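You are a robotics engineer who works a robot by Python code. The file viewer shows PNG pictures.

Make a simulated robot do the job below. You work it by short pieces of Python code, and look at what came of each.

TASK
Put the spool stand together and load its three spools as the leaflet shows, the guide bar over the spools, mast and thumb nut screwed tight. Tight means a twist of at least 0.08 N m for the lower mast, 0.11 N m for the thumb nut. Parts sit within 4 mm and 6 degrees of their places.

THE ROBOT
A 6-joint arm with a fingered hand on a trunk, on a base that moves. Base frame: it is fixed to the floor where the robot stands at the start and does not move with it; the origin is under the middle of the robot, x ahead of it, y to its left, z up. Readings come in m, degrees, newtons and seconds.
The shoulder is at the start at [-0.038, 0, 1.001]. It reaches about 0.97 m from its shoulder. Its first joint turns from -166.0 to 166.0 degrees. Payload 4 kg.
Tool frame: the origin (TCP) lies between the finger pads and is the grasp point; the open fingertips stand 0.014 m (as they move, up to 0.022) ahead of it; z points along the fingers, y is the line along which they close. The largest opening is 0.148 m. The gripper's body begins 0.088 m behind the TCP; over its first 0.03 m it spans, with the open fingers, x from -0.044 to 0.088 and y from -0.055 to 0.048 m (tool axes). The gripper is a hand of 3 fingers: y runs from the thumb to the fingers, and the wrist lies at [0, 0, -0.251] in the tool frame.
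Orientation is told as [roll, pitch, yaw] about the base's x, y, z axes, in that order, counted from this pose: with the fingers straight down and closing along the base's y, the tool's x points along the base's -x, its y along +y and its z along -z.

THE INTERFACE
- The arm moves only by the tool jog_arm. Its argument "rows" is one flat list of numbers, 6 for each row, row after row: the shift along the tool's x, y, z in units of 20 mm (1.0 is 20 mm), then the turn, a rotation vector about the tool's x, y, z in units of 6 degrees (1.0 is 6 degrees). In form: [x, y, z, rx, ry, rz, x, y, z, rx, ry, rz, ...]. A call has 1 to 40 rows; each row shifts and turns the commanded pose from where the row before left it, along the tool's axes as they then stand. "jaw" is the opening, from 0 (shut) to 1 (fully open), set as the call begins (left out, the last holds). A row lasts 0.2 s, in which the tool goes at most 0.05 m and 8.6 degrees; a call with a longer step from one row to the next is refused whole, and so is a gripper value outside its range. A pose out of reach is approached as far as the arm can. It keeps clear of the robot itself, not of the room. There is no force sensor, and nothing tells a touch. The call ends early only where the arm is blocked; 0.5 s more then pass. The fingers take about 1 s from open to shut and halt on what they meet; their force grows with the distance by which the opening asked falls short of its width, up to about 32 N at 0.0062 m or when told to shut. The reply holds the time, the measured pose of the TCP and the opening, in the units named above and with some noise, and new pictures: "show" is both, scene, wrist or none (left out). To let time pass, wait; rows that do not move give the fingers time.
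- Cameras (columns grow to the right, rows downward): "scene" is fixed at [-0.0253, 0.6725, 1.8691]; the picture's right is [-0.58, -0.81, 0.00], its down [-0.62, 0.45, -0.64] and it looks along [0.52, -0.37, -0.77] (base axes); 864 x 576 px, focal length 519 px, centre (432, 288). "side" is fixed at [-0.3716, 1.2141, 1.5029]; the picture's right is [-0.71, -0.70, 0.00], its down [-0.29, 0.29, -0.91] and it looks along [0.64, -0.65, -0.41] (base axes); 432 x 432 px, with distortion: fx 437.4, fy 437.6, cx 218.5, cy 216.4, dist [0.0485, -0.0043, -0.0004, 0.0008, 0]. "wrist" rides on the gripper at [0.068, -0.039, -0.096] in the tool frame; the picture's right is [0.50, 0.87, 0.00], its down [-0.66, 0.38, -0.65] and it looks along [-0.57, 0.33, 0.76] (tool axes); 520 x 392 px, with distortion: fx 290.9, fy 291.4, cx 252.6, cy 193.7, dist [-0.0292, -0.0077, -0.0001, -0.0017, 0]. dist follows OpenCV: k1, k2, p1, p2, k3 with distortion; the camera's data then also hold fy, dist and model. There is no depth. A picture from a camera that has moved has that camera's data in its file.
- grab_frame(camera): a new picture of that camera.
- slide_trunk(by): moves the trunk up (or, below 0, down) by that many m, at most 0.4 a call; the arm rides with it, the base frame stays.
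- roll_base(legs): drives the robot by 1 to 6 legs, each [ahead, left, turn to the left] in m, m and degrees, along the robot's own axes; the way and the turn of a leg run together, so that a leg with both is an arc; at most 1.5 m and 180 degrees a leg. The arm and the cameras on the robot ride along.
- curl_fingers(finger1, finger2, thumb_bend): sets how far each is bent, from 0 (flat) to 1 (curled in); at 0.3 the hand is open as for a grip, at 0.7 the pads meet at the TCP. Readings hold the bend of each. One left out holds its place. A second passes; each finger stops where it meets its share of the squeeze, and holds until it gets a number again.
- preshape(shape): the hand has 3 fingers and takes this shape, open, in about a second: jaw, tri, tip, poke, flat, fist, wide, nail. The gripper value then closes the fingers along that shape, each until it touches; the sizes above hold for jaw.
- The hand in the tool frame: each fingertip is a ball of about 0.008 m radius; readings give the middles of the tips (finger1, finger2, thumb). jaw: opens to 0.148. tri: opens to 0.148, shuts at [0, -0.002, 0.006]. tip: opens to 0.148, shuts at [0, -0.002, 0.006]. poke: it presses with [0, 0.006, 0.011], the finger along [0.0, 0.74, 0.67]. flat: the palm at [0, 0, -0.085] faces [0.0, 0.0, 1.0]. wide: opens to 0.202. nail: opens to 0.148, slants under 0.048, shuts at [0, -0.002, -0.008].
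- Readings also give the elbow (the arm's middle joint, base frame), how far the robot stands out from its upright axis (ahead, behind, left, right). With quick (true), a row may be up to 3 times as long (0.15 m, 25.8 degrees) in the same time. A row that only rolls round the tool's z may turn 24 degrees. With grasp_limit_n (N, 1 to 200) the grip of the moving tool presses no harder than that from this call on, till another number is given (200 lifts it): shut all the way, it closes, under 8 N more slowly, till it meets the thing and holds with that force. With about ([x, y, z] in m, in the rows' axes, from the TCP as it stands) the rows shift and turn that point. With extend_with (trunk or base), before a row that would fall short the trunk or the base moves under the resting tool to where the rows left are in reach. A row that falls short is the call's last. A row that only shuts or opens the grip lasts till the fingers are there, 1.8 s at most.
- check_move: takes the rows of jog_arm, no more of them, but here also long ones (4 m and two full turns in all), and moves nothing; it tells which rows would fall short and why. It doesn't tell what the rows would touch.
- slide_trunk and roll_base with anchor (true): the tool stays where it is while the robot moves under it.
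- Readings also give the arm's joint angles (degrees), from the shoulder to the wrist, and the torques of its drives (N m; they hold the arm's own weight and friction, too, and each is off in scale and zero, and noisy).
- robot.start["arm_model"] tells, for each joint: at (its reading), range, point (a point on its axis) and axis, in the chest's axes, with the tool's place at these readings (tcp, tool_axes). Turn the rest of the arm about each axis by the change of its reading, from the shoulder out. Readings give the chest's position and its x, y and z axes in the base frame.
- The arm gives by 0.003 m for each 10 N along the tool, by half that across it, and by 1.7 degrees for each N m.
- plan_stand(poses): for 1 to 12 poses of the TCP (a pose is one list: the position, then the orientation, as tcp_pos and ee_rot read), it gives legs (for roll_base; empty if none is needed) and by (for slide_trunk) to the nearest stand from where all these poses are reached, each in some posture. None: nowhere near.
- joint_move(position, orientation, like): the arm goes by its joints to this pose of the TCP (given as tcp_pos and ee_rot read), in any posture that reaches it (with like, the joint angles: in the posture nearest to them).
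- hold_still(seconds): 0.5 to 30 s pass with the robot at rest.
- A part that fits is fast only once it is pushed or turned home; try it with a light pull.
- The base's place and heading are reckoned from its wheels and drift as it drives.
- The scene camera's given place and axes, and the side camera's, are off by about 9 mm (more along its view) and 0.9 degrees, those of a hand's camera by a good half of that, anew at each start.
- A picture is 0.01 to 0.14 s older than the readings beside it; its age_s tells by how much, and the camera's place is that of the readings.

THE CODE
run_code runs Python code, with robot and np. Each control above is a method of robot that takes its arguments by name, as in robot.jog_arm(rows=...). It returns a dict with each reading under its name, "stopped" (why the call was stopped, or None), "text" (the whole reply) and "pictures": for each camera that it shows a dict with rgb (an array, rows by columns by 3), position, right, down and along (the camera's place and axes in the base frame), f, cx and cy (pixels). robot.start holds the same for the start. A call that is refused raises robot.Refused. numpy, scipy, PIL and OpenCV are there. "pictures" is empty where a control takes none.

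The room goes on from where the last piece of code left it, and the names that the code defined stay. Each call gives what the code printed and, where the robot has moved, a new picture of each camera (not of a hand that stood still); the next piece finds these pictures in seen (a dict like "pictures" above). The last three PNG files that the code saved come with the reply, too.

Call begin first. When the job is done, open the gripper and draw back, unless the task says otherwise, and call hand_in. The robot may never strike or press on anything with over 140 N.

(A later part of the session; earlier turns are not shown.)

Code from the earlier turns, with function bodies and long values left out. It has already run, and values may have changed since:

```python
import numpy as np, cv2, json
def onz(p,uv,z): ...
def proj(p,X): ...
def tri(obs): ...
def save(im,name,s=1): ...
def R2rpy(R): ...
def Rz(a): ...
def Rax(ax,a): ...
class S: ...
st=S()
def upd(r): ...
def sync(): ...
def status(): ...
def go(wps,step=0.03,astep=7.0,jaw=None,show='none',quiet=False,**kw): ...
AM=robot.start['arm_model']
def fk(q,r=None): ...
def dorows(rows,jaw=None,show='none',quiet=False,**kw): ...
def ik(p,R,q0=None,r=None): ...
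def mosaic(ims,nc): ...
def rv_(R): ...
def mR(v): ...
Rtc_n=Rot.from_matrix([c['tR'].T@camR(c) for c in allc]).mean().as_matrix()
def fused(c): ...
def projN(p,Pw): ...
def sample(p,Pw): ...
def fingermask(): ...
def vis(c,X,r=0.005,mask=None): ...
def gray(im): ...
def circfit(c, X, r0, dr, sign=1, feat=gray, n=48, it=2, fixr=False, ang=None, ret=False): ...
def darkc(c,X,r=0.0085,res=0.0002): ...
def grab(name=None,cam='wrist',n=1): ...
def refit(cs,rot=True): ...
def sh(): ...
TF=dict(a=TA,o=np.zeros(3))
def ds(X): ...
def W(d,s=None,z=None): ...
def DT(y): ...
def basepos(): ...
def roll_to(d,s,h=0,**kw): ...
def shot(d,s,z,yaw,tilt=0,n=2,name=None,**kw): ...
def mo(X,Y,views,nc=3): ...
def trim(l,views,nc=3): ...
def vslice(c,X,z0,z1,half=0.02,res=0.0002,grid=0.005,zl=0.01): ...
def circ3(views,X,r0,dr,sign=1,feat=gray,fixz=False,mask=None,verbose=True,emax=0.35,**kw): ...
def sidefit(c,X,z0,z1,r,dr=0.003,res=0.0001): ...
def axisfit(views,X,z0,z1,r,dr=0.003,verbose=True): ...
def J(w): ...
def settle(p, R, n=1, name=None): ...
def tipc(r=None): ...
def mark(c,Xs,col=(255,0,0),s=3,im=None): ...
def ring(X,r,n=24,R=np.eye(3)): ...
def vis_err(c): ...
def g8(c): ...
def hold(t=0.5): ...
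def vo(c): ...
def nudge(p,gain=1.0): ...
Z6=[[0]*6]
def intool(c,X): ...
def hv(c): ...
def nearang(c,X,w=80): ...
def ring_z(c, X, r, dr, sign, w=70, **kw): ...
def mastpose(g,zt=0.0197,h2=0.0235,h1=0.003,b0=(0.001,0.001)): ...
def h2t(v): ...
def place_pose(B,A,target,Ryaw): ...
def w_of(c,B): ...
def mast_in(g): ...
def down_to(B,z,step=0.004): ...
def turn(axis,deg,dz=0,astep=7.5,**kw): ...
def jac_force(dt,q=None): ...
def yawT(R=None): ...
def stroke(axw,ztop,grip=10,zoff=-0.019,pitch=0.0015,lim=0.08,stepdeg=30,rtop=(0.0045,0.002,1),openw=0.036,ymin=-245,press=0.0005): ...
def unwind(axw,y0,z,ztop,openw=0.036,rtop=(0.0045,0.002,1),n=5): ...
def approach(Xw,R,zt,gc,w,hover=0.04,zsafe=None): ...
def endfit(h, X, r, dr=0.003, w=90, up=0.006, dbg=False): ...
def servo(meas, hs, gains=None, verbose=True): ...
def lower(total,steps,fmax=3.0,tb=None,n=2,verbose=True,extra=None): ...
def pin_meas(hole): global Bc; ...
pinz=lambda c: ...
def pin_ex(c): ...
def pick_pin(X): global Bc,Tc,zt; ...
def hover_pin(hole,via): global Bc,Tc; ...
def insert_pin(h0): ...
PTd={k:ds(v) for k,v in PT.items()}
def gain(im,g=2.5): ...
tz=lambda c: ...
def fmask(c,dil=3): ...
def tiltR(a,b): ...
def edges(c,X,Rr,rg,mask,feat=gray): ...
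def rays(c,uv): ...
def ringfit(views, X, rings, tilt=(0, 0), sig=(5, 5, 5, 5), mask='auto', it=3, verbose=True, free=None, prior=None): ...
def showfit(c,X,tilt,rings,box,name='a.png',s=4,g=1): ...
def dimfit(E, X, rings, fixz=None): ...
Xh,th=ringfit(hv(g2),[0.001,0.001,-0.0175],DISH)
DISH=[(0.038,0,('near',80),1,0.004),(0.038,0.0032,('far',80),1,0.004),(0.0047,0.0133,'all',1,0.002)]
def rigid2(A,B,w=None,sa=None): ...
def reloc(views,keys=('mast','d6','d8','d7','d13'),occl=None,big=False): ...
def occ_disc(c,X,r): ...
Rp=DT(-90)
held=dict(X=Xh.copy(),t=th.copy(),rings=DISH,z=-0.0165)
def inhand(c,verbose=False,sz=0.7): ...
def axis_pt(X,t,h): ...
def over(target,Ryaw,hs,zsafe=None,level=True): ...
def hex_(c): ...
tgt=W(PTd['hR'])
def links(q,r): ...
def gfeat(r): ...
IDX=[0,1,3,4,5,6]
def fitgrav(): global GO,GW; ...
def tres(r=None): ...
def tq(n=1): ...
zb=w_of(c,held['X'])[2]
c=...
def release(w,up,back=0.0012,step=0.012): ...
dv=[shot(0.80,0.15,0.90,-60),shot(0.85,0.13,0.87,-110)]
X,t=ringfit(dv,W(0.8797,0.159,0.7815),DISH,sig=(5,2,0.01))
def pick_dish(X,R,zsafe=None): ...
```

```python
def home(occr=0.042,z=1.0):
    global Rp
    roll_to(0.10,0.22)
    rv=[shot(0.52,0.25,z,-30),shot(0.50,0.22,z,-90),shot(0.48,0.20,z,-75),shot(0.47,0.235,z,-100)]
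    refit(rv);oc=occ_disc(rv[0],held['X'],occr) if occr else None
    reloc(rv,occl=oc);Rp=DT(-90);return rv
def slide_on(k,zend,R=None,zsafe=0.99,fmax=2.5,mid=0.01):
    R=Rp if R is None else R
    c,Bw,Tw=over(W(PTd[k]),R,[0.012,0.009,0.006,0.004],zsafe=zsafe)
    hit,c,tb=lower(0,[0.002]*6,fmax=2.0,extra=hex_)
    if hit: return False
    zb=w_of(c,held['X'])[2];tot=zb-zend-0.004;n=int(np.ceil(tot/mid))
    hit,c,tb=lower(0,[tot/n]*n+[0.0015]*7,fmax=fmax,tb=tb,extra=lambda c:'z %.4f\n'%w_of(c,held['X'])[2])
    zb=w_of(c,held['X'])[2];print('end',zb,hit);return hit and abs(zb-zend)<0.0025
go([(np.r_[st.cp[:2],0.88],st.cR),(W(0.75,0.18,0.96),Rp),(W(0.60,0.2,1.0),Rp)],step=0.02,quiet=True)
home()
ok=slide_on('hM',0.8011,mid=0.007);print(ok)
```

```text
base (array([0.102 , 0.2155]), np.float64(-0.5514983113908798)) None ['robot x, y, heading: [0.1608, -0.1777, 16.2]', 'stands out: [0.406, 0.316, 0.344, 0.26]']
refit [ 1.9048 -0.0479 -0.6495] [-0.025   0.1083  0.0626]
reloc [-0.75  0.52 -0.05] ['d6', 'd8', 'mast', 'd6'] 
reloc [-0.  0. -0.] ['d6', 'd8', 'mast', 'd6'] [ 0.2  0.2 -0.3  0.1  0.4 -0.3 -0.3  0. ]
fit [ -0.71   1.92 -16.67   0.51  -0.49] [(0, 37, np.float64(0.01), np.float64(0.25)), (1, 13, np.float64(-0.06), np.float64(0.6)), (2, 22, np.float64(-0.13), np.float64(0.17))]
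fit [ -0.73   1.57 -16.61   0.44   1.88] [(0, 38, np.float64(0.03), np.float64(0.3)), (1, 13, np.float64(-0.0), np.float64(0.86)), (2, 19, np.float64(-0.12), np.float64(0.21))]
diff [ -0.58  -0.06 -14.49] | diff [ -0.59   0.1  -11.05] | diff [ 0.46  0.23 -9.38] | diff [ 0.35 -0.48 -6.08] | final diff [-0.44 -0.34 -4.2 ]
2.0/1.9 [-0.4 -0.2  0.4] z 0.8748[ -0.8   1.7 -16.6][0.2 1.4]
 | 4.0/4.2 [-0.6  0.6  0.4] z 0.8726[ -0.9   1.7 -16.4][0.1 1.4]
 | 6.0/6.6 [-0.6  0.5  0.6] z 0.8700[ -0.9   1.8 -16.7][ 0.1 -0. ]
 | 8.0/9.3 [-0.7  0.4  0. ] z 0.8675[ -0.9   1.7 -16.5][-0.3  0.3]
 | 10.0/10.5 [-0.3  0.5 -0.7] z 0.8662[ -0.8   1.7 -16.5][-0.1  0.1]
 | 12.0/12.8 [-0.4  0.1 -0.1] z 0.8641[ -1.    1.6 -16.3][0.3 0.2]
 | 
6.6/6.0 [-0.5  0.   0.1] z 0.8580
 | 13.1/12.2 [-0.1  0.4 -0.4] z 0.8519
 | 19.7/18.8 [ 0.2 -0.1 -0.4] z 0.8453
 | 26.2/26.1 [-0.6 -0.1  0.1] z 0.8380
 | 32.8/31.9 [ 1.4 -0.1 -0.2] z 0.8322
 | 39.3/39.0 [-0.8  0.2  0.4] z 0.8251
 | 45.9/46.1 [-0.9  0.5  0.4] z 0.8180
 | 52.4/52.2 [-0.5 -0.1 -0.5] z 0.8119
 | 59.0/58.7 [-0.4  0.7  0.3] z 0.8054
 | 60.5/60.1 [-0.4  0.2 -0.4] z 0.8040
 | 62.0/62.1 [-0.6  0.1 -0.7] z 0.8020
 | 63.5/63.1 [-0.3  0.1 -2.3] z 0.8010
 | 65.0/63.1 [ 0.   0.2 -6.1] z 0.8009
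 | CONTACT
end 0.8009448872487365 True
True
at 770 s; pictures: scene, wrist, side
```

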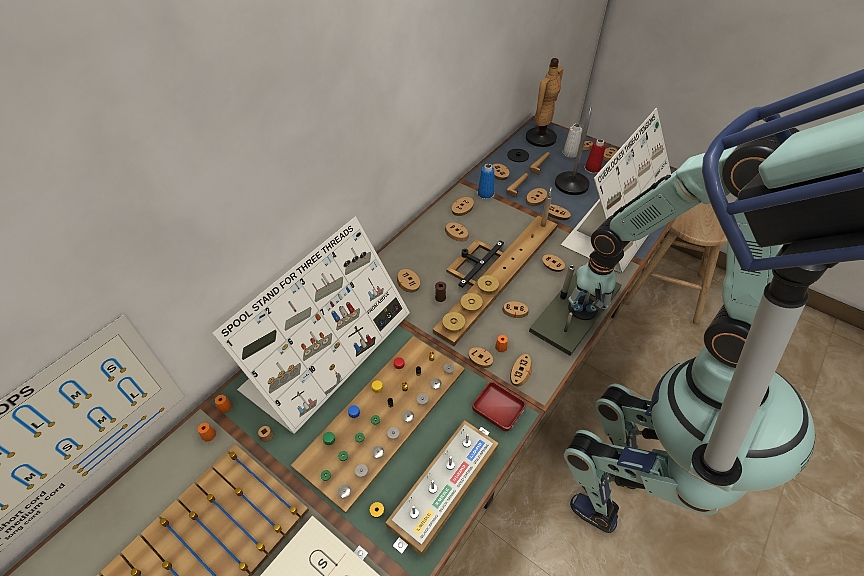

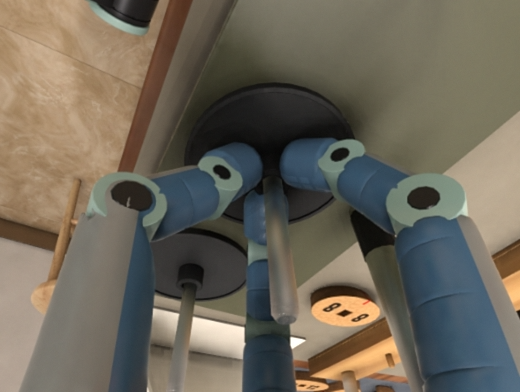

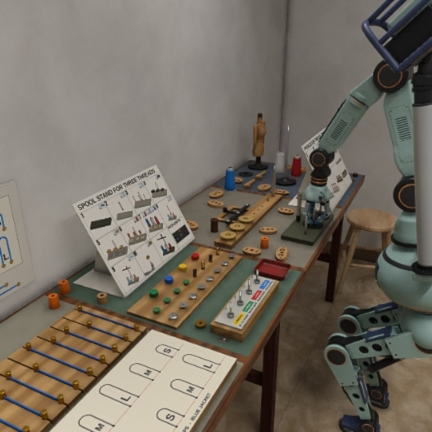

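```python
release(0.03,1.02)
dorows(Z6*3,jaw=1,quiet=True)
go((W(0.45,0.22,1.06),DT(-30)),quiet=True)
r=upd(robot.slide_trunk(by=0.16));sync();print(r['text']);print('shoulder',ds(sh()))
roll_to(0.14,0.52)
sv2=[]
for a in [(0.50,0.60,1.24,-30,20),(0.62,0.55,1.22,-60,15),(0.60,0.75,1.22,-30,15),(0.58,0.85,1.22,0,15),(0.42,0.80,1.2,-70,25),(0.64,0.50,1.2,-100,10)]:
    R=DT(a[3])@Rax(Rtc_n[:,0],a[4]);print(R2rpy(R),(R@Rtc_n)[:,2],ik(W(*a[:3]),R)[0])
```

```text
t: 783.1
tcp_pos: [0.4909, -0.0828, 1.2184]
ee_rot: [0.0, -0.3, -13.4]
opening: 0.1468
shape: tri
bend: [0.3, 0.3, 0.31]
fingertips: [[0.0705, 0.0414, 0.0057], [-0.0711, 0.0414, 0.0057], [-0.0003, -0.0809, 0.006]]
joint angles: [-0.3, -8.6, 0.0, 111.4, -0.2, 72.2, -60.1]
joint torques: [0.12, -6.33, 0.43, -7.73, -0.02, 0.07, -0.03]
elbow: [0.1655, -0.1794, 1.5349]
trunk travel left (down, up): [-0.31, 0.007]
robot x, y, heading: [0.1643, -0.1789, 16.3]
stands out: [0.433, 0.26, 0.345, 0.26]
chest position: [0.1217, -0.1907, 1.1628]
chest axes: [[0.9575, 0.2762, -0.083], [-0.2771, 0.9608, 0.0], [0.0798, 0.023, 0.9965]]
shoulder [0.0913 0.2181 1.1603]
base (array([0.1388, 0.5219]), np.float64(-0.6016453480322674)) None ['robot x, y, heading: [0.2832, -0.4597, 16.1]', 'stands out: [0.436, 0.26, 0.345, 0.26]']
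[-10.3108  17.2313 -14.8576] [ 0.3407  0.1025 -0.9346] [  9.9856   8.248    0.      90.1545  -2.7646  96.4947 -70.4842]
[ -7.6285  12.9539 -44.1604] [ 0.4242 -0.1    -0.9   ] [  6.2921  22.6086   0.      71.1232   6.4248  95.2662 -37.067 ]
[ -7.6285  12.9539 -14.1604] [ 0.4174  0.1255 -0.9   ] [ 23.6911  29.053    0.      61.166   -4.2096  99.0259 -84.5591]
[-7.6285 12.9539 15.8396] [ 0.2987  0.3174 -0.9   ] [  31.1173   30.2983    0.       59.5356  -10.6598   93.1814 -121.6558]
[-13.1197  21.4717 -55.7875] [ 0.2508 -0.1077 -0.962 ] [ 44.2257  17.734    0.      86.5048   1.129   97.2209 -65.5294]
[ -5.037   8.65  -83.676] [ 0.3066 -0.4109 -0.8586] [ 1.8613 18.6334  0.     79.819   9.5528 80.6713  5.7177]
at 786 s; pictures: scene, wrist, side
```

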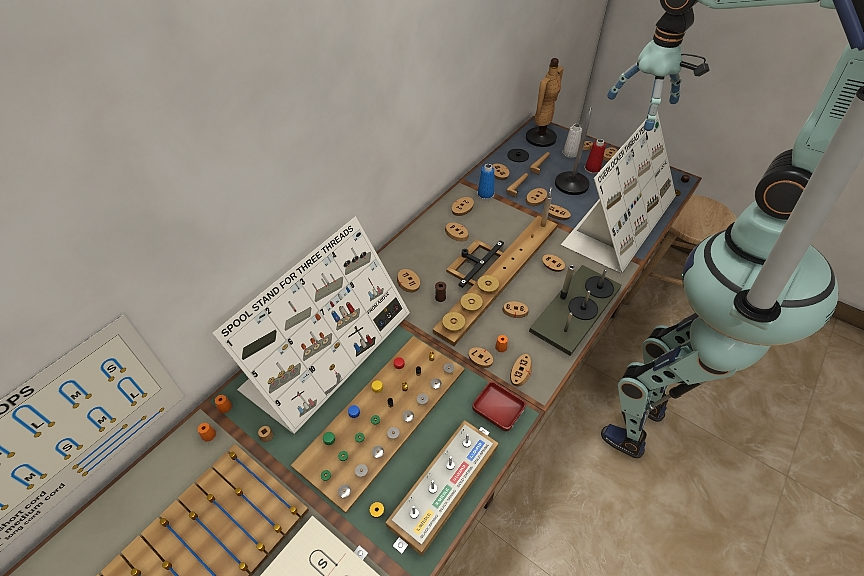

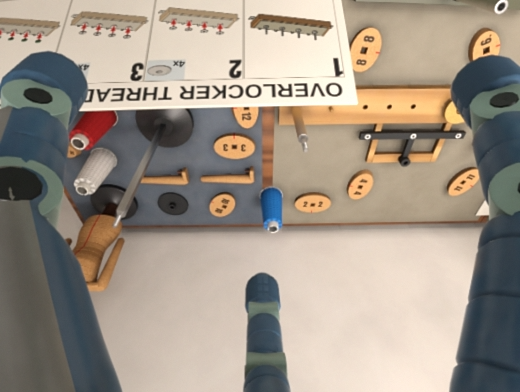

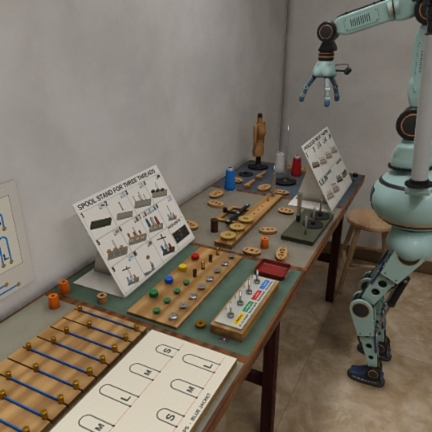

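```python
for a in [(0.50,0.60,1.24,-30,20),(0.62,0.55,1.22,-60,15),(0.60,0.75,1.22,-30,15),(0.58,0.85,1.22,0,15),(0.42,0.80,1.2,-70,25),(0.64,0.50,1.2,-100,10)]:
    sv2.append(shot(*a))
refit(sv2)
save(mosaic([c['rgb'][::-1,::-1] for c in sv2],3),'a.png')
```

```text
refit [ 0.4972 -1.7947  0.6048] [ 0.0063 -0.0124  0.0547]
at 797 s; pictures: scene, wrist, side, a.png
```

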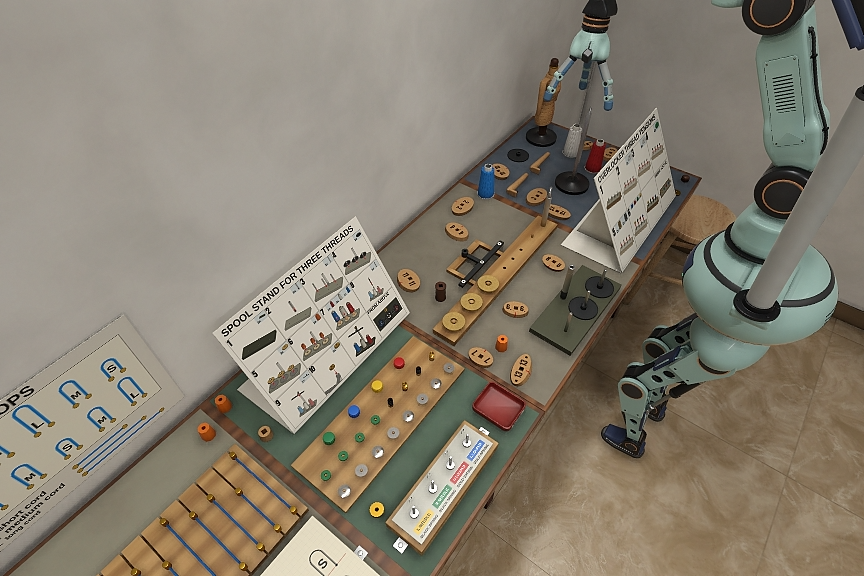

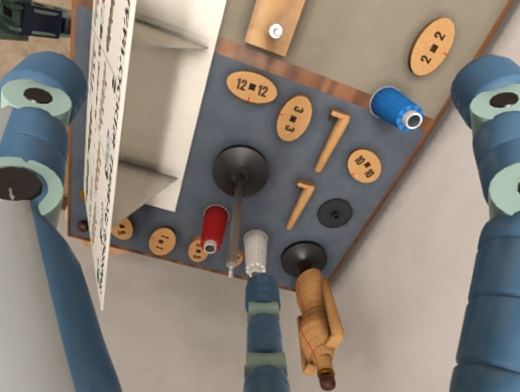

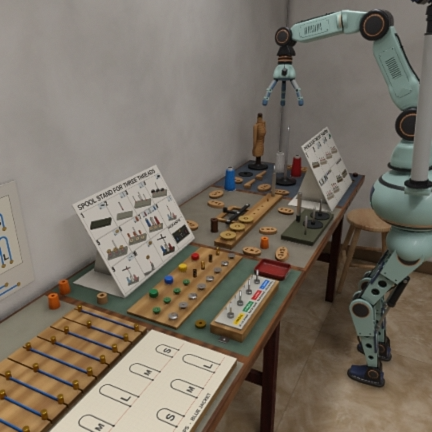

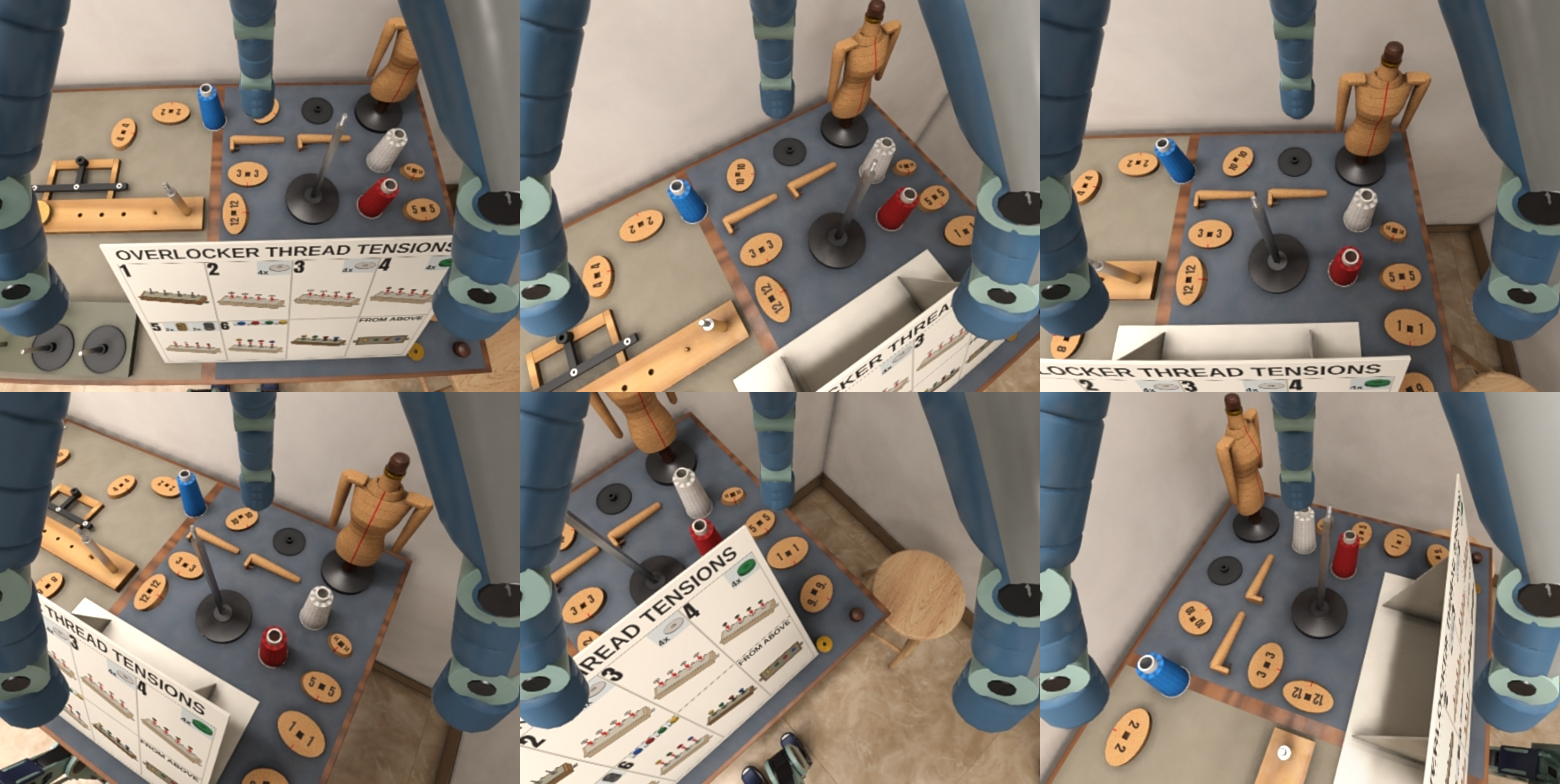

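```python
Q={}
for n,l in dict(pole_top=[(345,116),(877,162),(1253,196),(191,530),(1329,508)],pole_base=[(312,196),(838,238),(1278,262),(224,612),(1319,611)],
 form_top=[(876,4),(1394,47),(399,459),(1232,396)],form_armL=[(836,44),(1343,78),(346,474)],form_handL=[(832,92),(1341,127),(330,527)],form_armR=[(893,31),(1427,77),(428,506)],form_base=[(379,112),(844,130),(1360,165),(348,572),(1255,525)],
 dish3=[(317,109),(789,150),(1295,159),(289,539),(613,496),(1223,568)],white=[(401,135),(886,145),(1367,196),(325,595),(684,474)],red=[(389,186),(910,194),(1352,256),(273,636),(702,526),(1350,536)],blue=[(206,89),(679,187),(1164,145),(184,477),(1145,663)],
 l2TL=[(100,244)],l2TR=[(1410,356),(229,714),(744,526),(1457,473)],nutR=[(416,351),(824,645)],knob=[(461,348),(856,614)],umast=[(166,185),(705,324),(86,540),(1284,752)],stool=[(919,594)]).items():
    if len(l)>1: X,e=trim(l,sv2);Q[n]=ds(X);print(n,ds(X),np.round(e*1e3,1))
print('l2TL',ds(onz(*mo(100,244,sv2),Q['l2TR'][2])),'l2BL',ds(onz(*mo(165,363,sv2),0.781)),'l2BR',ds(onz(*mo(407,355,sv2),0.781)),'table corner',ds(onz(*mo(888,614,sv2),0.781)),'stool',ds(onz(*mo(919,594,sv2),0.45)),ds(onz(*mo(880,570,sv2),0.45)),'room corner',ds(onz(*mo(822,488,sv2),0)))
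```

```text
pole_top [0.6777 0.7033 1.0611] [1.2 1.9 3.3 2.1 1.8]
pole_base [0.6789 0.7038 0.7933] [1.8 2.5 2.4 4.1 3.1]
form_top [0.8952 0.8724 1.0733] [1.9 0.4 0.8 1.6]
form_armL [0.9003 0.8119 1.019 ] [4.  1.5 2.5]
form_handL [0.8892 0.8171 0.918 ] [9.2 1.5 9. ]
form_armR [0.9063 0.9389 1.0092] [6.7 5.1 2.5]
form_base [0.9008 0.8784 0.7766] [4.9 4.4 2.5 1.4 1.6]
dish3 [0.9078 0.7308 0.7852] [0.4 1.9 0.8 1.9 2.1 0.8]
white [0.7698 0.8633 0.8812] [3.5 4.1 2.  1.8 0.6]
red [0.6628 0.8265 0.8857] [1.5 0.7 2.  2.9 3.  1. ]
blue [0.8761 0.4864 0.8837] [3.  2.1 1.1 3.8 3.4]
l2TR [0.5345 0.8472 1.045 ] [0.5 1.  1.  0.4]
nutR [0.3885 0.8713 0.7855] [1.7 1.7]
knob [0.3919 0.9552 0.7835] [0.9 0.9]
umast [0.6441 0.4484 0.9136] [9.2 1.6 6.5 3.4]
l2TL [0.5252 0.4279 1.045 ] l2BL [0.3721 0.4308 0.781 ] l2BR [0.3835 0.8568 0.781 ] table corner [0.3525 1.0019 0.781 ] stool [0.3107 1.2542 0.45  ] [0.4445 1.2165 0.45  ] room corner [0.9924 1.5303 0.    ]
at 797 s; pictures: none, as the robot has not moved
```

```python
def seg(a,b,n=None):
    a,b=np.array(a,float),np.array(b,float);n=n or max(2,int(np.linalg.norm(b-a)/0.008)+1);return a+(b-a)*np.linspace(0,1,n)[:,None]
def quad(a,b,c_,d_): return np.vstack([seg(p,q,36) for p,q in zip(seg(a,b,50),seg(c_,d_,50))])
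OBS=dict(pole=(seg([0.678,0.703,0.78],[0.678,0.703,1.06]),0.007),polebase=(ring([0.678,0.703,0.79],0.048),0.012),
 form=(seg([0.90,0.877,0.86],[0.898,0.875,1.0]),0.045),formhead=(seg([0.898,0.875,1.0],[0.896,0.873,1.065]),0.014),formbase=(ring([0.90,0.878,0.79],0.048),0.012),
 formarmL=(np.vstack([seg([0.90,0.812,1.015],[0.90,0.806,0.91]),seg([0.90,0.812,1.015],[0.905,0.94,1.012])]),0.011),formarmR=(seg([0.905,0.94,1.012],[0.905,0.947,0.91]),0.011),
 leaf2=(np.vstack([quad([0.372,0.43,0.781],[0.384,0.853,0.781],[0.525,0.428,1.045],[0.535,0.85,1.045]),seg([0.56,0.49,0.79],[0.50,0.49,1.0]),seg([0.57,0.79,0.79],[0.51,0.79,1.0])]),0.003),
 leaf1=(np.vstack([quad([0.695,-0.465,0.781],[0.705,-0.045,0.781],[0.85,-0.465,1.045],[0.86,-0.045,1.045])]),0.003),
 blue=(seg([0.876,0.488,0.79],[0.876,0.488,0.875]),0.022),white=(seg([0.770,0.863,0.79],[0.770,0.863,0.875]),0.022),red=(seg([0.663,0.827,0.79],[0.663,0.827,0.875]),0.022),
 umast=(seg([0.638,0.453,0.8],[0.638,0.453,0.935]),0.008),mast=(seg([0.454,0.237,0.8],[0.454,0.237,0.915]),0.008),brown=(seg([0.715,0.06,0.79],[0.715,0.06,0.83]),0.014))
WALL=0.985
def body(q,r,tipr=0.025):
    p,R,pj=fk(q,r);T=lambda v:p+R@np.array(v)
    parts=[('upper',seg(pj[1],pj[3]),0.06),('elbow',pj[3][None],0.075),('fore',np.vstack([seg(pj[3],pj[4]),seg(pj[4],pj[5])]),0.048),('wrist',pj[5][None],0.06),
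     ('flange',seg(T([0,0,-0.24]),T([0,0,-0.14])),0.04),('palm',seg(T([0,0,-0.125]),T([0,0,-0.11])),0.05),('cam',seg(T([0.04,-0.023,-0.12]),T([0.09,-0.052,-0.11])),0.025)]
    for a in (30,150,270):
        e=np.array([np.cos(np.radians(a)),np.sin(np.radians(a)),0]);kn=0.04+0.45*tipr
        parts.append(('finger',np.vstack([seg(T(e*0.038+[0,0,-0.088]),T(e*kn+[0,0,-0.03])),seg(T(e*kn+[0,0,-0.03]),T(e*tipr+[0,0,0.006]))]),0.011))
    return parts
from scipy.spatial import cKDTree
def clear(q,r=None,tipr=0.025,skip=(),load=None):
    r=r or st.r;out=[]
    parts=body(q,r,tipr)
    if load is not None:
        p,R,_=fk(q,r);parts.append(('load',p+load[0]@R.T,load[1]))
    for nm,Pp,rad in parts:
        Pd=ds(Pp);out.append((WALL-Pd[:,0].max()-rad,nm,'wall'))
        for k,(O,ro) in OBS.items():
            if k in skip: continue
            out.append((cKDTree(O).query(Pd)[0].min()-rad-ro,nm,k))
    out.sort();return out
def fake(d,s,h=0):
    # readings as they would be at another stand
    x,y,hh=st.r['robot x, y, heading'];Qz=Rz(TF['a']+h-hh);T=W(d,s,0)
    return {'chest position':Qz@(np.array(st.r['chest position'])-[x,y,0])+T,'chest axes':(Qz@np.array(st.r['chest axes']).T).T}
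def checkpath(wps,r=None,q0=None,start=None,n=4,**kw):
    q=np.array(st.q if q0 is None else q0);prev=start
    for p,R in wps:
        worst=None
        for f in (np.linspace(0,1,n+1)[1:] if prev is not None else [1]):
            pp,RR=(p,R) if prev is None else (prev[0]+(p-prev[0])*f,prev[1]@mR(f*rv_(prev[1].T@R)))
            q,e=ik(pp,RR,q,r);cl=clear(q,r,**kw)
            if worst is None or cl[0][0]<worst[0][0]: worst=cl
            if e>0.01 or not(5<q[3]<146) or abs(q[5])>114 or abs(q[6])>170: print('  REACH!',np.round(ds(pp),3),np.round(q),e)
        seen_=[];[seen_.append(w) for w in worst if w[2] not in [s_[2] for s_ in seen_]]
        print(np.round(ds(p),3),np.round(q),[(round(a*1e3),b,c_) for a,b,c_ in seen_[:3]]);prev=(p,R)
rf=fake(0.24,0.55)
Rd=DT(-90)
checkpath([(W(0.55,0.55,1.15),Rd),(W(0.79,0.59,1.12),Rd),(W(0.82,0.62,0.95),Rd),(W(0.86,0.68,0.90),Rd),(W(0.906,0.73,0.86),Rd),(W(0.906,0.73,0.798),Rd)],rf)
```

```text
[0.55 0.55 1.15] [  0. -10.   0. 125.   0.  61.  -0.] [(85, 'finger', 'leaf2'), (173, 'finger', 'pole'), (216, 'finger', 'umast')]
[0.79 0.59 1.12] [ 5. 26.  0. 80.  0. 69. -5.] [(94, 'finger', 'leaf2'), (135, 'finger', 'pole'), (200, 'finger', 'umast')]
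[0.82 0.62 0.95] [ 7. 43.  0. 81.  1. 51. -7.] [(104, 'finger', 'blue'), (105, 'finger', 'pole'), (105, 'wrist', 'wall')]
[0.86 0.68 0.9 ] [ 12.  55.   0.  66.   1.  55. -13.] [(62, 'finger', 'formarmL'), (65, 'wrist', 'wall'), (96, 'finger', 'form')]
[0.906 0.73  0.86 ] [ 15.  70.   0.  40.   1.  65. -16.] [(19, 'palm', 'formarmL'), (19, 'wrist', 'wall'), (50, 'palm', 'form')]
[0.906 0.73  0.798] [ 15.  78.   0.  34.   1.  63. -15.] [(15, 'palm', 'formarmL'), (19, 'wrist', 'wall'), (45, 'fore', 'pole')]
at 797 s; pictures: none, as the robot has not moved
```

```python
go((W(0.50,0.54,1.18),DT(-75)),quiet=True,astep=8)
roll_to(0.225,0.56)
s3=grab(cam='scene',n=2);d3=grab(cam='side',n=2)
save(d3['rgb'][100:300,280:432].copy(),'a.png',5)
# look back at the own body and the table edge
go((W(0.56,0.56,1.18),DT(-210)),quiet=True,astep=8)
b1=grab();save(b1['rgb'],'b.png',2)
```

```text
base (array([0.2235, 0.5554]), np.float64(-0.40164534803226815)) None ['robot x, y, heading: [0.374, -0.4675, 16.3]', 'stands out: [0.433, 0.26, 0.344, 0.26]']
at 804 s; pictures: scene, wrist, side, a.png, b.png
```

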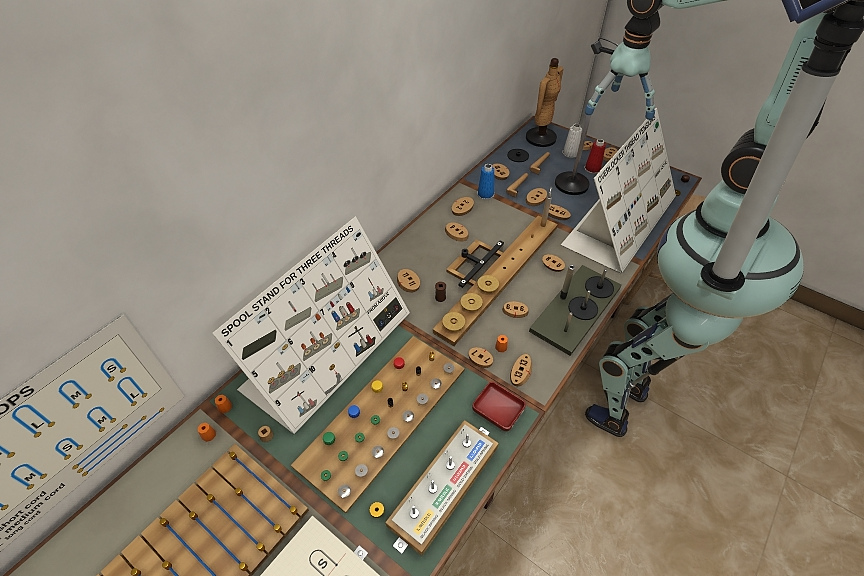

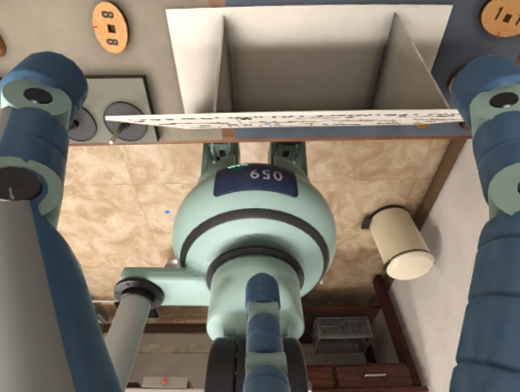

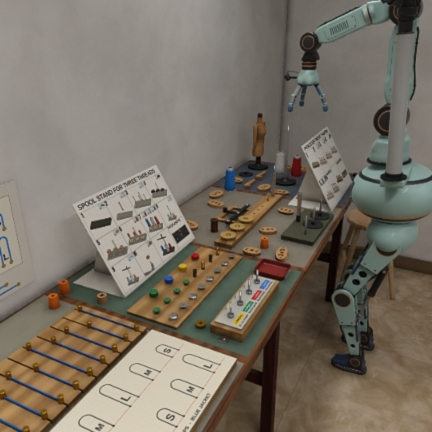

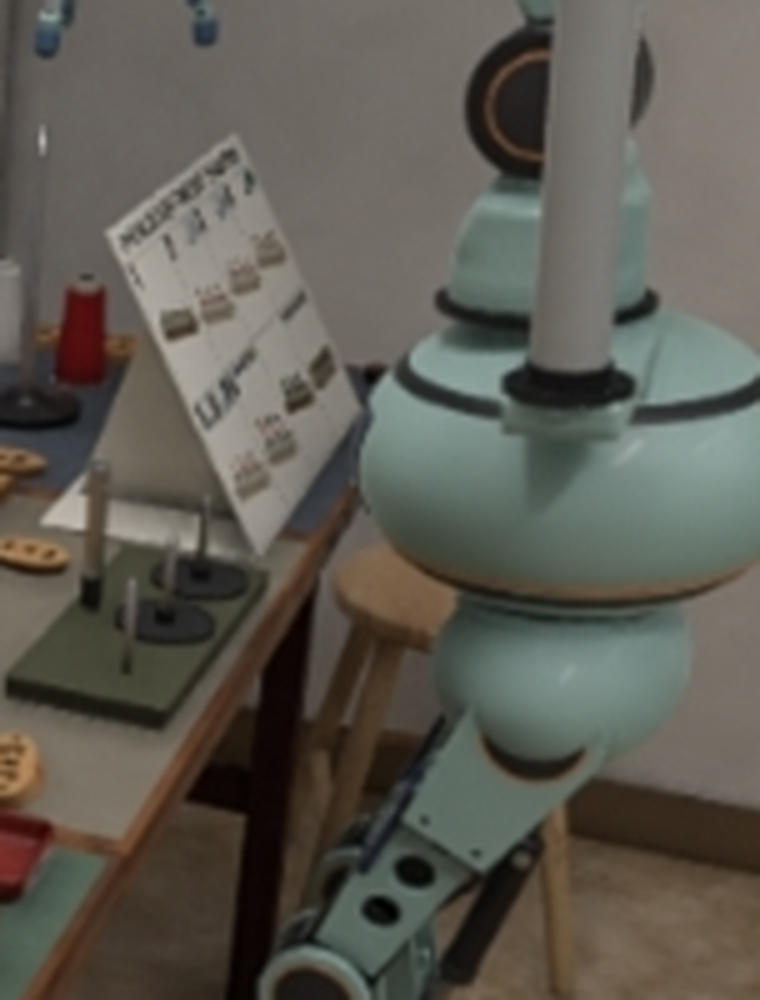

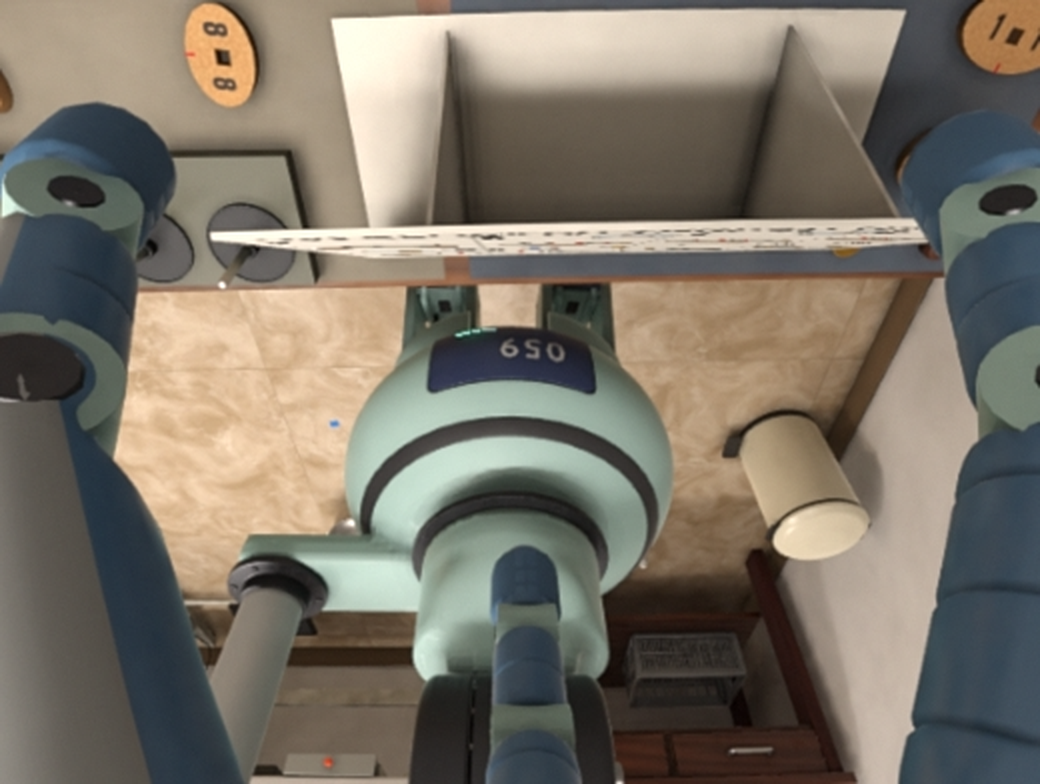

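```python
print('edge',ds(onz(b1,(252,141),0.781)),'body',[ds(onz(b1,(252,164),z)) for z in (0.78,0.85,0.9)])
Rd=DT(-75)
go((W(0.56,0.56,1.16),Rd),quiet=True,astep=8)
dorows(Z6*4,jaw=J(0.036),quiet=True)
roll_to(0.243,0.56)
Rd=Rax(Rz(TF['a'])@[0.7,-0.7,0],-2.0)@DT(-75);print(ds(TF['o']+Rd@[0,0,-1]))
path=[(W(0.79,0.59,1.12),Rd),(W(0.82,0.62,0.95),Rd),(W(0.85,0.67,0.90),Rd),(W(0.906,0.73,0.86),Rd),(W(0.906,0.73,0.798),Rd)]
checkpath(path,start=(st.cp,st.cR))
go(path[:2],quiet=True);dv=[grab(n=2)]
go(path[2],quiet=True,step=0.015);dv.append(grab(n=2));status()
refit(dv)
X,t=ringfit(dv,W(0.907,0.73,0.7815),DISH,sig=(8,2,0.01));print(ds(X))
save(np.hstack([c['rgb'][::-1,::-1] for c in dv]),'a.png',1.5)
```

```text
edge [0.3423 0.552  0.781 ] body [array([0.2872, 0.5519, 0.78  ]), array([0.3367, 0.5521, 0.85  ]), array([0.3722, 0.5522, 0.9   ])]
base (array([0.2408, 0.5609]), np.float64(-0.5016453480322696)) None ['robot x, y, heading: [0.3921, -0.4678, 16.2]', 'stands out: [0.386, 0.26, 0.345, 0.26]']
[ 0.0247 -0.0247  0.9994]
[0.79 0.59 1.12] [  2.  27.   0.  80.  -1.  70. -17.] [(112, 'finger', 'leaf2'), (128, 'finger', 'pole'), (209, 'finger', 'umast')]
[0.82 0.62 0.95] [  5.  43.   0.  81.  -1.  53. -19.] [(98, 'finger', 'pole'), (106, 'wrist', 'wall'), (127, 'finger', 'blue')]
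[0.85 0.67 0.9 ] [  9.  52.   0.  70.  -1.  54. -24.] [(69, 'wrist', 'wall'), (80, 'finger', 'formarmL'), (107, 'finger', 'pole')]
[0.906 0.73  0.86 ] [ 13.  70.   0.  41.  -1.  66. -28.] [(13, 'wrist', 'wall'), (21, 'palm', 'formarmL'), (54, 'palm', 'form')]
[0.906 0.73  0.798] [ 13.  77.   0.  36.  -1.  63. -28.] [(13, 'wrist', 'wall'), (18, 'palm', 'formarmL'), (50, 'fore', 'pole')]
t 817.4 p [ 1.0087 -0.3962  0.8998] rpy [-1.7, -0.9, -58.4] err mm [ 1.7  1.  -0.2] deg [ 0.1   0.02 -0.12] open 0.0356 q [8.8, 52.6, 0.0, 70.1, -0.9, 53.7, -23.6] stop None
refit [1.0148 1.1769 0.1674] [ 0.1204  0.0628 -0.1076]
fit [1076.22 -437.72  780.51   -0.     -0.  ] [(0, 26, np.float64(0.26), np.float64(0.41)), (1, 26, np.float64(-0.54), np.float64(0.5)), (2, 48, np.float64(-0.21), np.float64(0.38)), (0, 25, np.float64(-0.1), np.float64(0.18)), (1, 31, np.float64(0.6), np.float64(0.42)), (2, 48, np.float64(-0.19), np.float64(0.4))]
[0.9047 0.7287 0.7805]
at 817 s; pictures: scene, wrist, side, a.png
```

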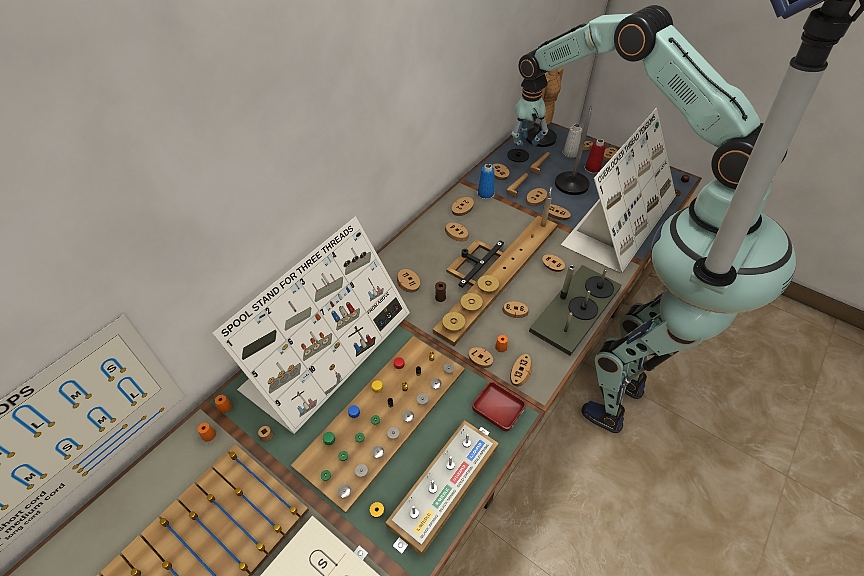

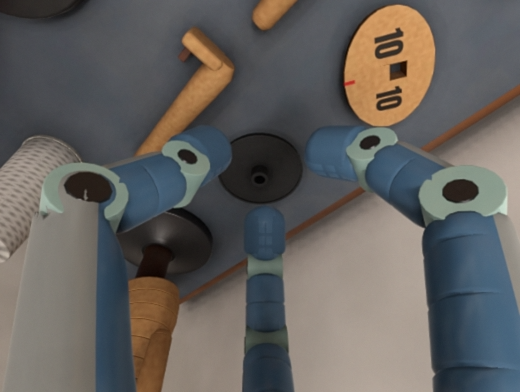

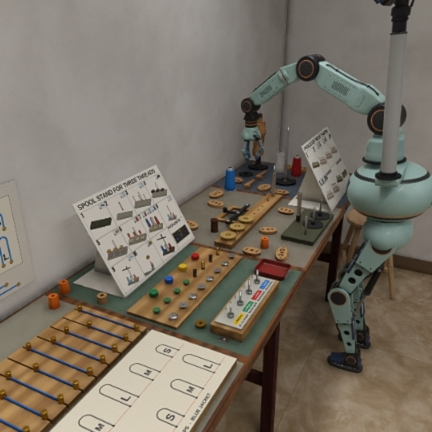

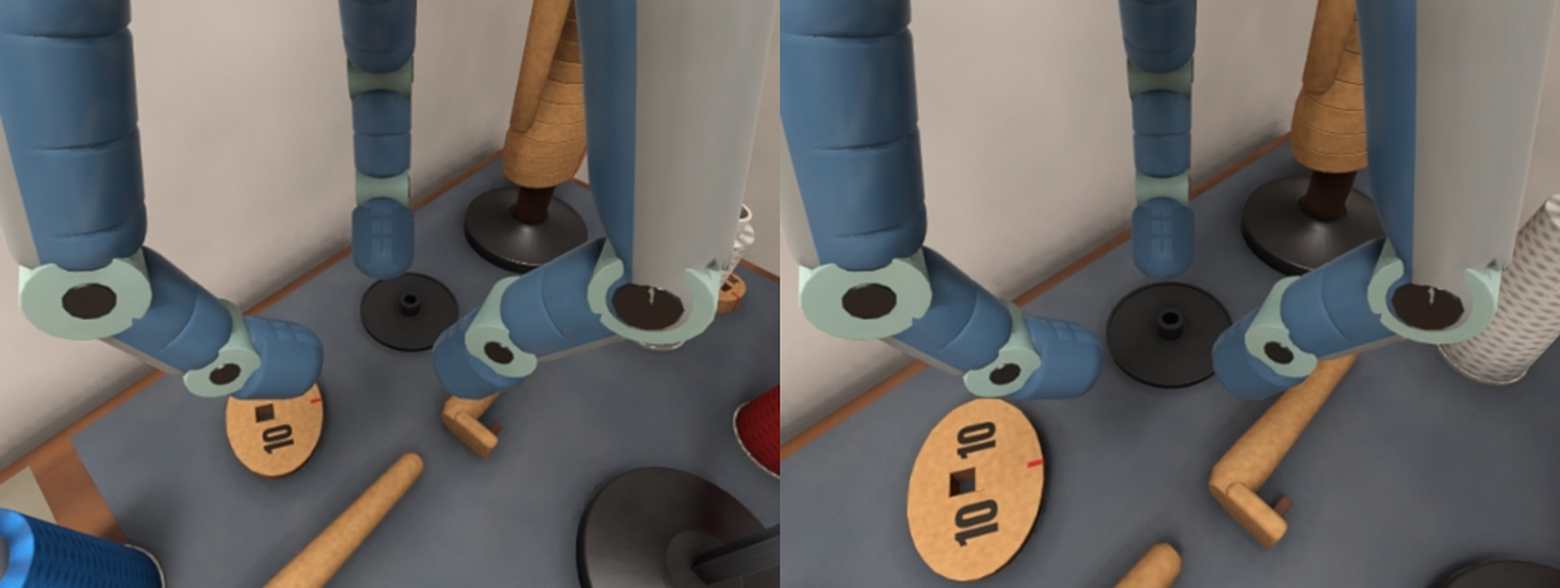

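```python
def m15(X,Y): return (519-((X%780+.5)/1.5-.5),391-((Y+.5)/1.5-.5))
print('edge',ds(onz(dv[0],m15(15,465),0.781)),ds(onz(dv[0],m15(480,165),0.781)),ds(onz(dv[1],m15(1080,270),0.781)))
print('hand',ds(tri([(dv[0],m15(522,122)),(dv[1],m15(1316,82))])[0]))
def lean(dd,dsn,yaw): 
    v=Rz(TF['a'])@[dd,-dsn,0];return tiltR(*np.radians(v[:2]))@DT(yaw)
Rd=lean(-1.3,-1.3,-75);print(ds(TF['o']+Rd@[0,0,-1]))
checkpath([(W(0.88,0.70,0.85),Rd),(W(0.905,0.729,0.834),Rd),(W(0.905,0.729,0.798),Rd)],start=(st.cp,st.cR))
tb=tq(3)
go((W(0.88,0.70,0.85),Rd),step=0.01,quiet=True);print(np.round(jac_force(tq(3)-tb)[:3],1))
go((W(0.897,0.72,0.835),Rd),step=0.005,quiet=True);print(np.round(jac_force(tq(3)-tb)[:3],1))
pick_dish(X+[0,0,0.001],Rd)
```

```text
edge [0.982  0.4731 0.781 ] [0.9923 0.9312 0.781 ] [0.9833 0.7206 0.781 ]
hand [0.8979 0.8185 0.9054]
[-0.0227 -0.0227  0.9995]
[0.88 0.7  0.85] [ 11.  61.   0.  62.  -0.  51. -26.] [(51, 'wrist', 'wall'), (52, 'palm', 'formarmL'), (84, 'palm', 'form')]
[0.905 0.729 0.834] [ 13.  69.   0.  48.   0.  57. -29.] [(20, 'palm', 'formarmL'), (26, 'wrist', 'wall'), (54, 'palm', 'form')]
[0.905 0.729 0.798] [ 13.  73.   0.  45.   0.  56. -28.] [(19, 'palm', 'formarmL'), (26, 'wrist', 'wall'), (54, 'wrist', 'form')]
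[-0.1 -0.2 -0.1]
[ 2.2 -0.2 -0.2]
approach err [0.14 0.31 0.25]
fit [1076.38 -437.16  781.42   -0.     -0.  ] [(0, 30, np.float64(0.03), np.float64(0.07)), (1, 23, np.float64(0.12), np.float64(0.84)), (2, 48, np.float64(-0.06), np.float64(0.1))]
dish in tool [ 0.8928 -0.226  22.823 ]
2.0/2.0 [ 1.2 -0.  -0.6] 0.8026 | 3.0/3.1 [ 2.8  0.1 -0.9] 0.8014 | 4.0/3.6 [ 1.   0.  -0.5] 0.8009 | 5.0/4.3 [-0.4  0.  -0.3] 0.8002 | 6.0/4.7 [-2.7 -0.5 -1.9] 0.7998 | 7.0/5.5 [-0.4 -0.2 -4.4] 0.7990 | CONTACT
0.0108 (array([0.0011, 0.0003, 0.0062]), np.float64(0.01503262207295904))
fit [ -1.2    0.86 -17.68   1.54   1.3 ] [(0, 38, np.float64(-0.0), np.float64(0.15)), (1, 12, np.float64(0.16), np.float64(0.86)), (2, 48, np.float64(-0.05), np.float64(0.13))]
fit [ -1.39   0.71 -16.56   1.67   0.14] [(0, 37, np.float64(0.02), np.float64(0.17)), (1, 12, np.float64(0.03), np.float64(0.09)), (2, 19, np.float64(-0.05), np.float64(0.07))]
at 844 s; pictures: scene, wrist, side, a.png
```

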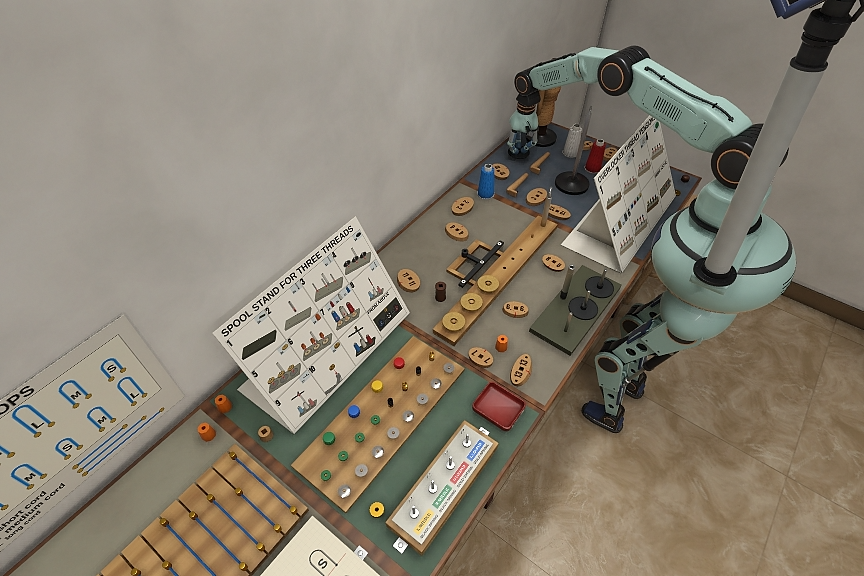

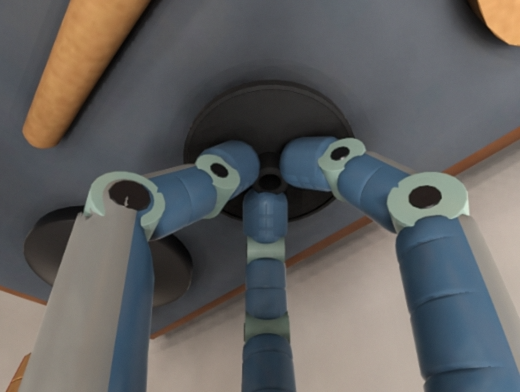

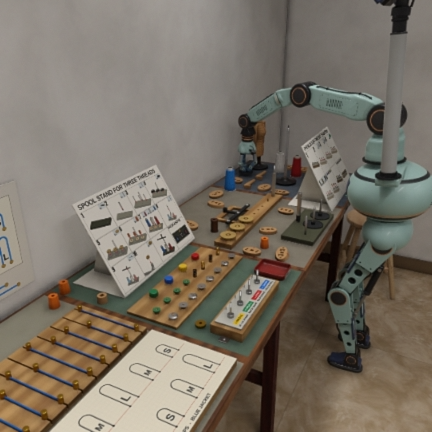

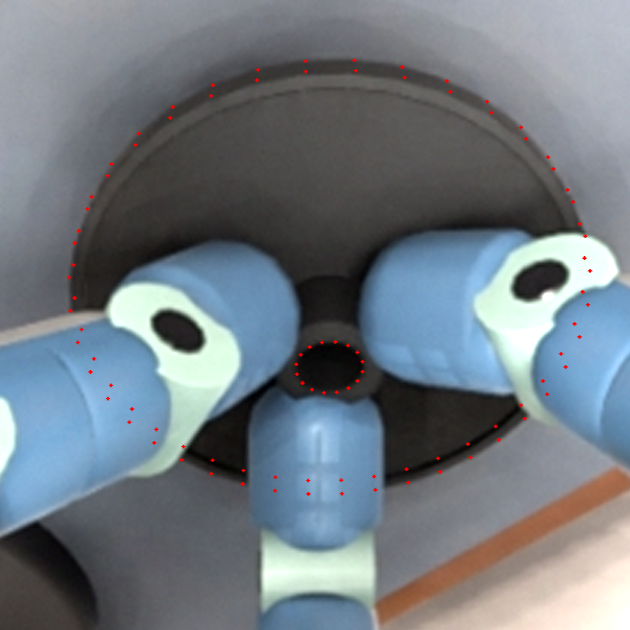

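```python
go([(W(0.90,0.724,0.84),Rd),(W(0.85,0.67,0.90),Rd),(W(0.82,0.62,0.95),Rd)],step=0.012,quiet=True)
go([(W(0.79,0.59,1.13),Rd),(W(0.65,0.56,1.18),DT(-75))],step=0.02,quiet=True)
inhand(grab(),True)
def go_home(occr=0.042,z=1.0,lower_trunk=True):
    d,s=basepos()[0]
    if d>0.16: roll_to(0.12,s)
    roll_to(0.10,0.22)
    if lower_trunk:
        r=upd(robot.slide_trunk(by=-0.16));sync();print(r['stopped'],r['trunk travel left (down, up)'],ds(st.p))
    rv=[shot(0.52,0.25,z,-30),shot(0.50,0.22,z,-90),shot(0.48,0.20,z,-75),shot(0.47,0.235,z,-100)]
    refit(rv);oc=occ_disc(rv[0],held['X'],occr) if occr else None
    reloc(rv,occl=oc);return rv
rv=go_home();Rp=DT(-90)
```

```text
fit [ -1.2    1.18 -16.97   2.22   1.25] [(0, 37, np.float64(0.02), np.float64(0.44)), (1, 14, np.float64(0.0), np.float64(0.75)), (2, 23, np.float64(-0.08), np.float64(0.13))]
base (array([0.1236, 0.5623]), np.float64(-0.8016453480322685)) None ['robot x, y, heading: [0.2803, -0.5028, 15.9]', 'stands out: [0.454, 0.26, 0.344, 0.26]']
base (array([0.0973, 0.2211]), np.float64(-0.3016453480322703)) None ['robot x, y, heading: [0.157, -0.1836, 16.4]', 'stands out: [0.455, 0.26, 0.344, 0.26]']
None [-0.148, 0.169] [0.5036 0.2165 1.0183]
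refit [ 0.3349 -0.753   0.3177] [-0.0082  0.0377  0.0783]
reloc [0.65 0.73 0.34] ['d6', 'd8', 'mast', 'd6'] 
reloc [0.08 0.02 0.04] ['d6', 'd8', 'd6'] [ 0.  -0.3  0.  -0.1 -0.1  0.7]
at 866 s; pictures: scene, wrist, side
```

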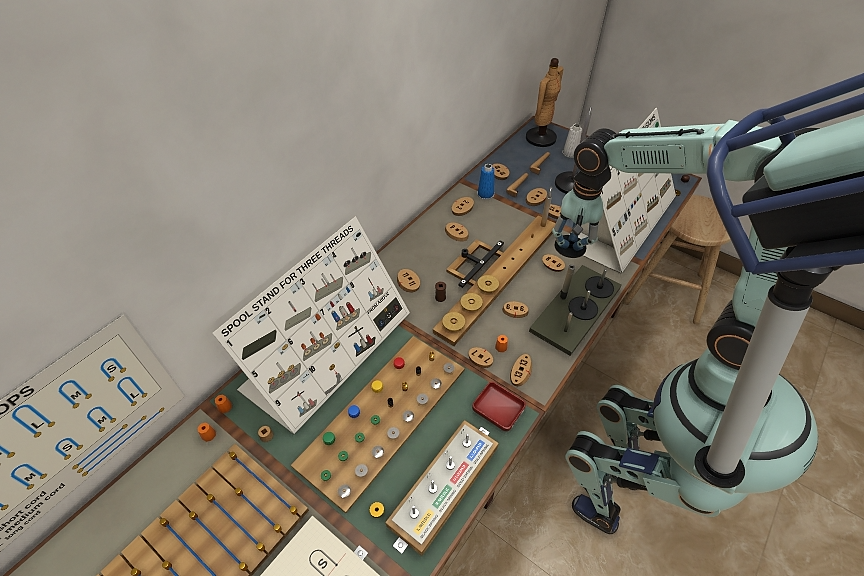

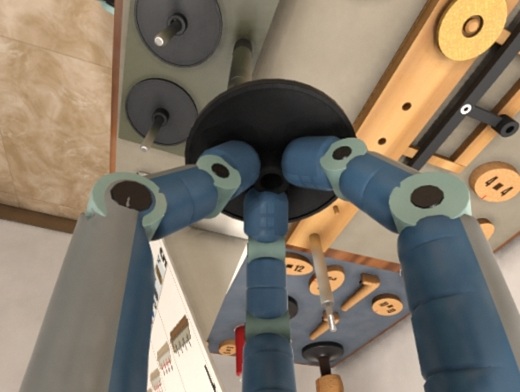

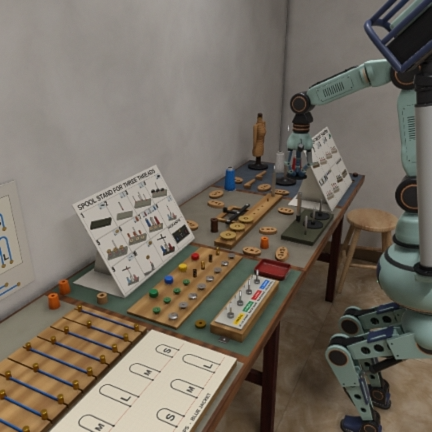

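```python
def pincheck(k,z=0.975,off=0.055,yaws=(-90,-20),occ=True):
    vs=[]
    for y in yaws:
        a=np.radians(y+30);vs.append(shot(PTd[k][0]+off*np.cos(a),PTd[k][1]-off*np.sin(a),z,y))
    X=W(PTd[k]);Y=axisfit(vs,X,0.858,0.870,0.004,0.002)
    for c in vs: print('top',np.round((circfit(c,X,0.003,0.0015,-1,it=3)[0]-X)*1e3,2))
    print('sides',np.round((Y-X)*1e3,2))
    ims=[]
    for c in vs:
        u,v=proj(c,X).round().astype(int);u=np.clip(u,25,495);v=np.clip(v,25,367)
        ims.append(mark(c,np.vstack([ring(X,0.003,12),ring(X-[0,0,0.015],0.004,12)]),s=10)[(v-25)*10:(v+25)*10,(u-25)*10:(u+25)*10])
    save(np.hstack(ims),'b.png');return vs
vs=pincheck('hL')
```

```text
axis [0.393  0.1419 0.8726] res [0. 0.] r [3.6 3.6]
top [ 1.18 -1.17  0.  ]
top [2.56 1.45 0.  ]
sides [-3.7   2.32  0.  ]
at 869 s; pictures: scene, wrist, side, b.png
```

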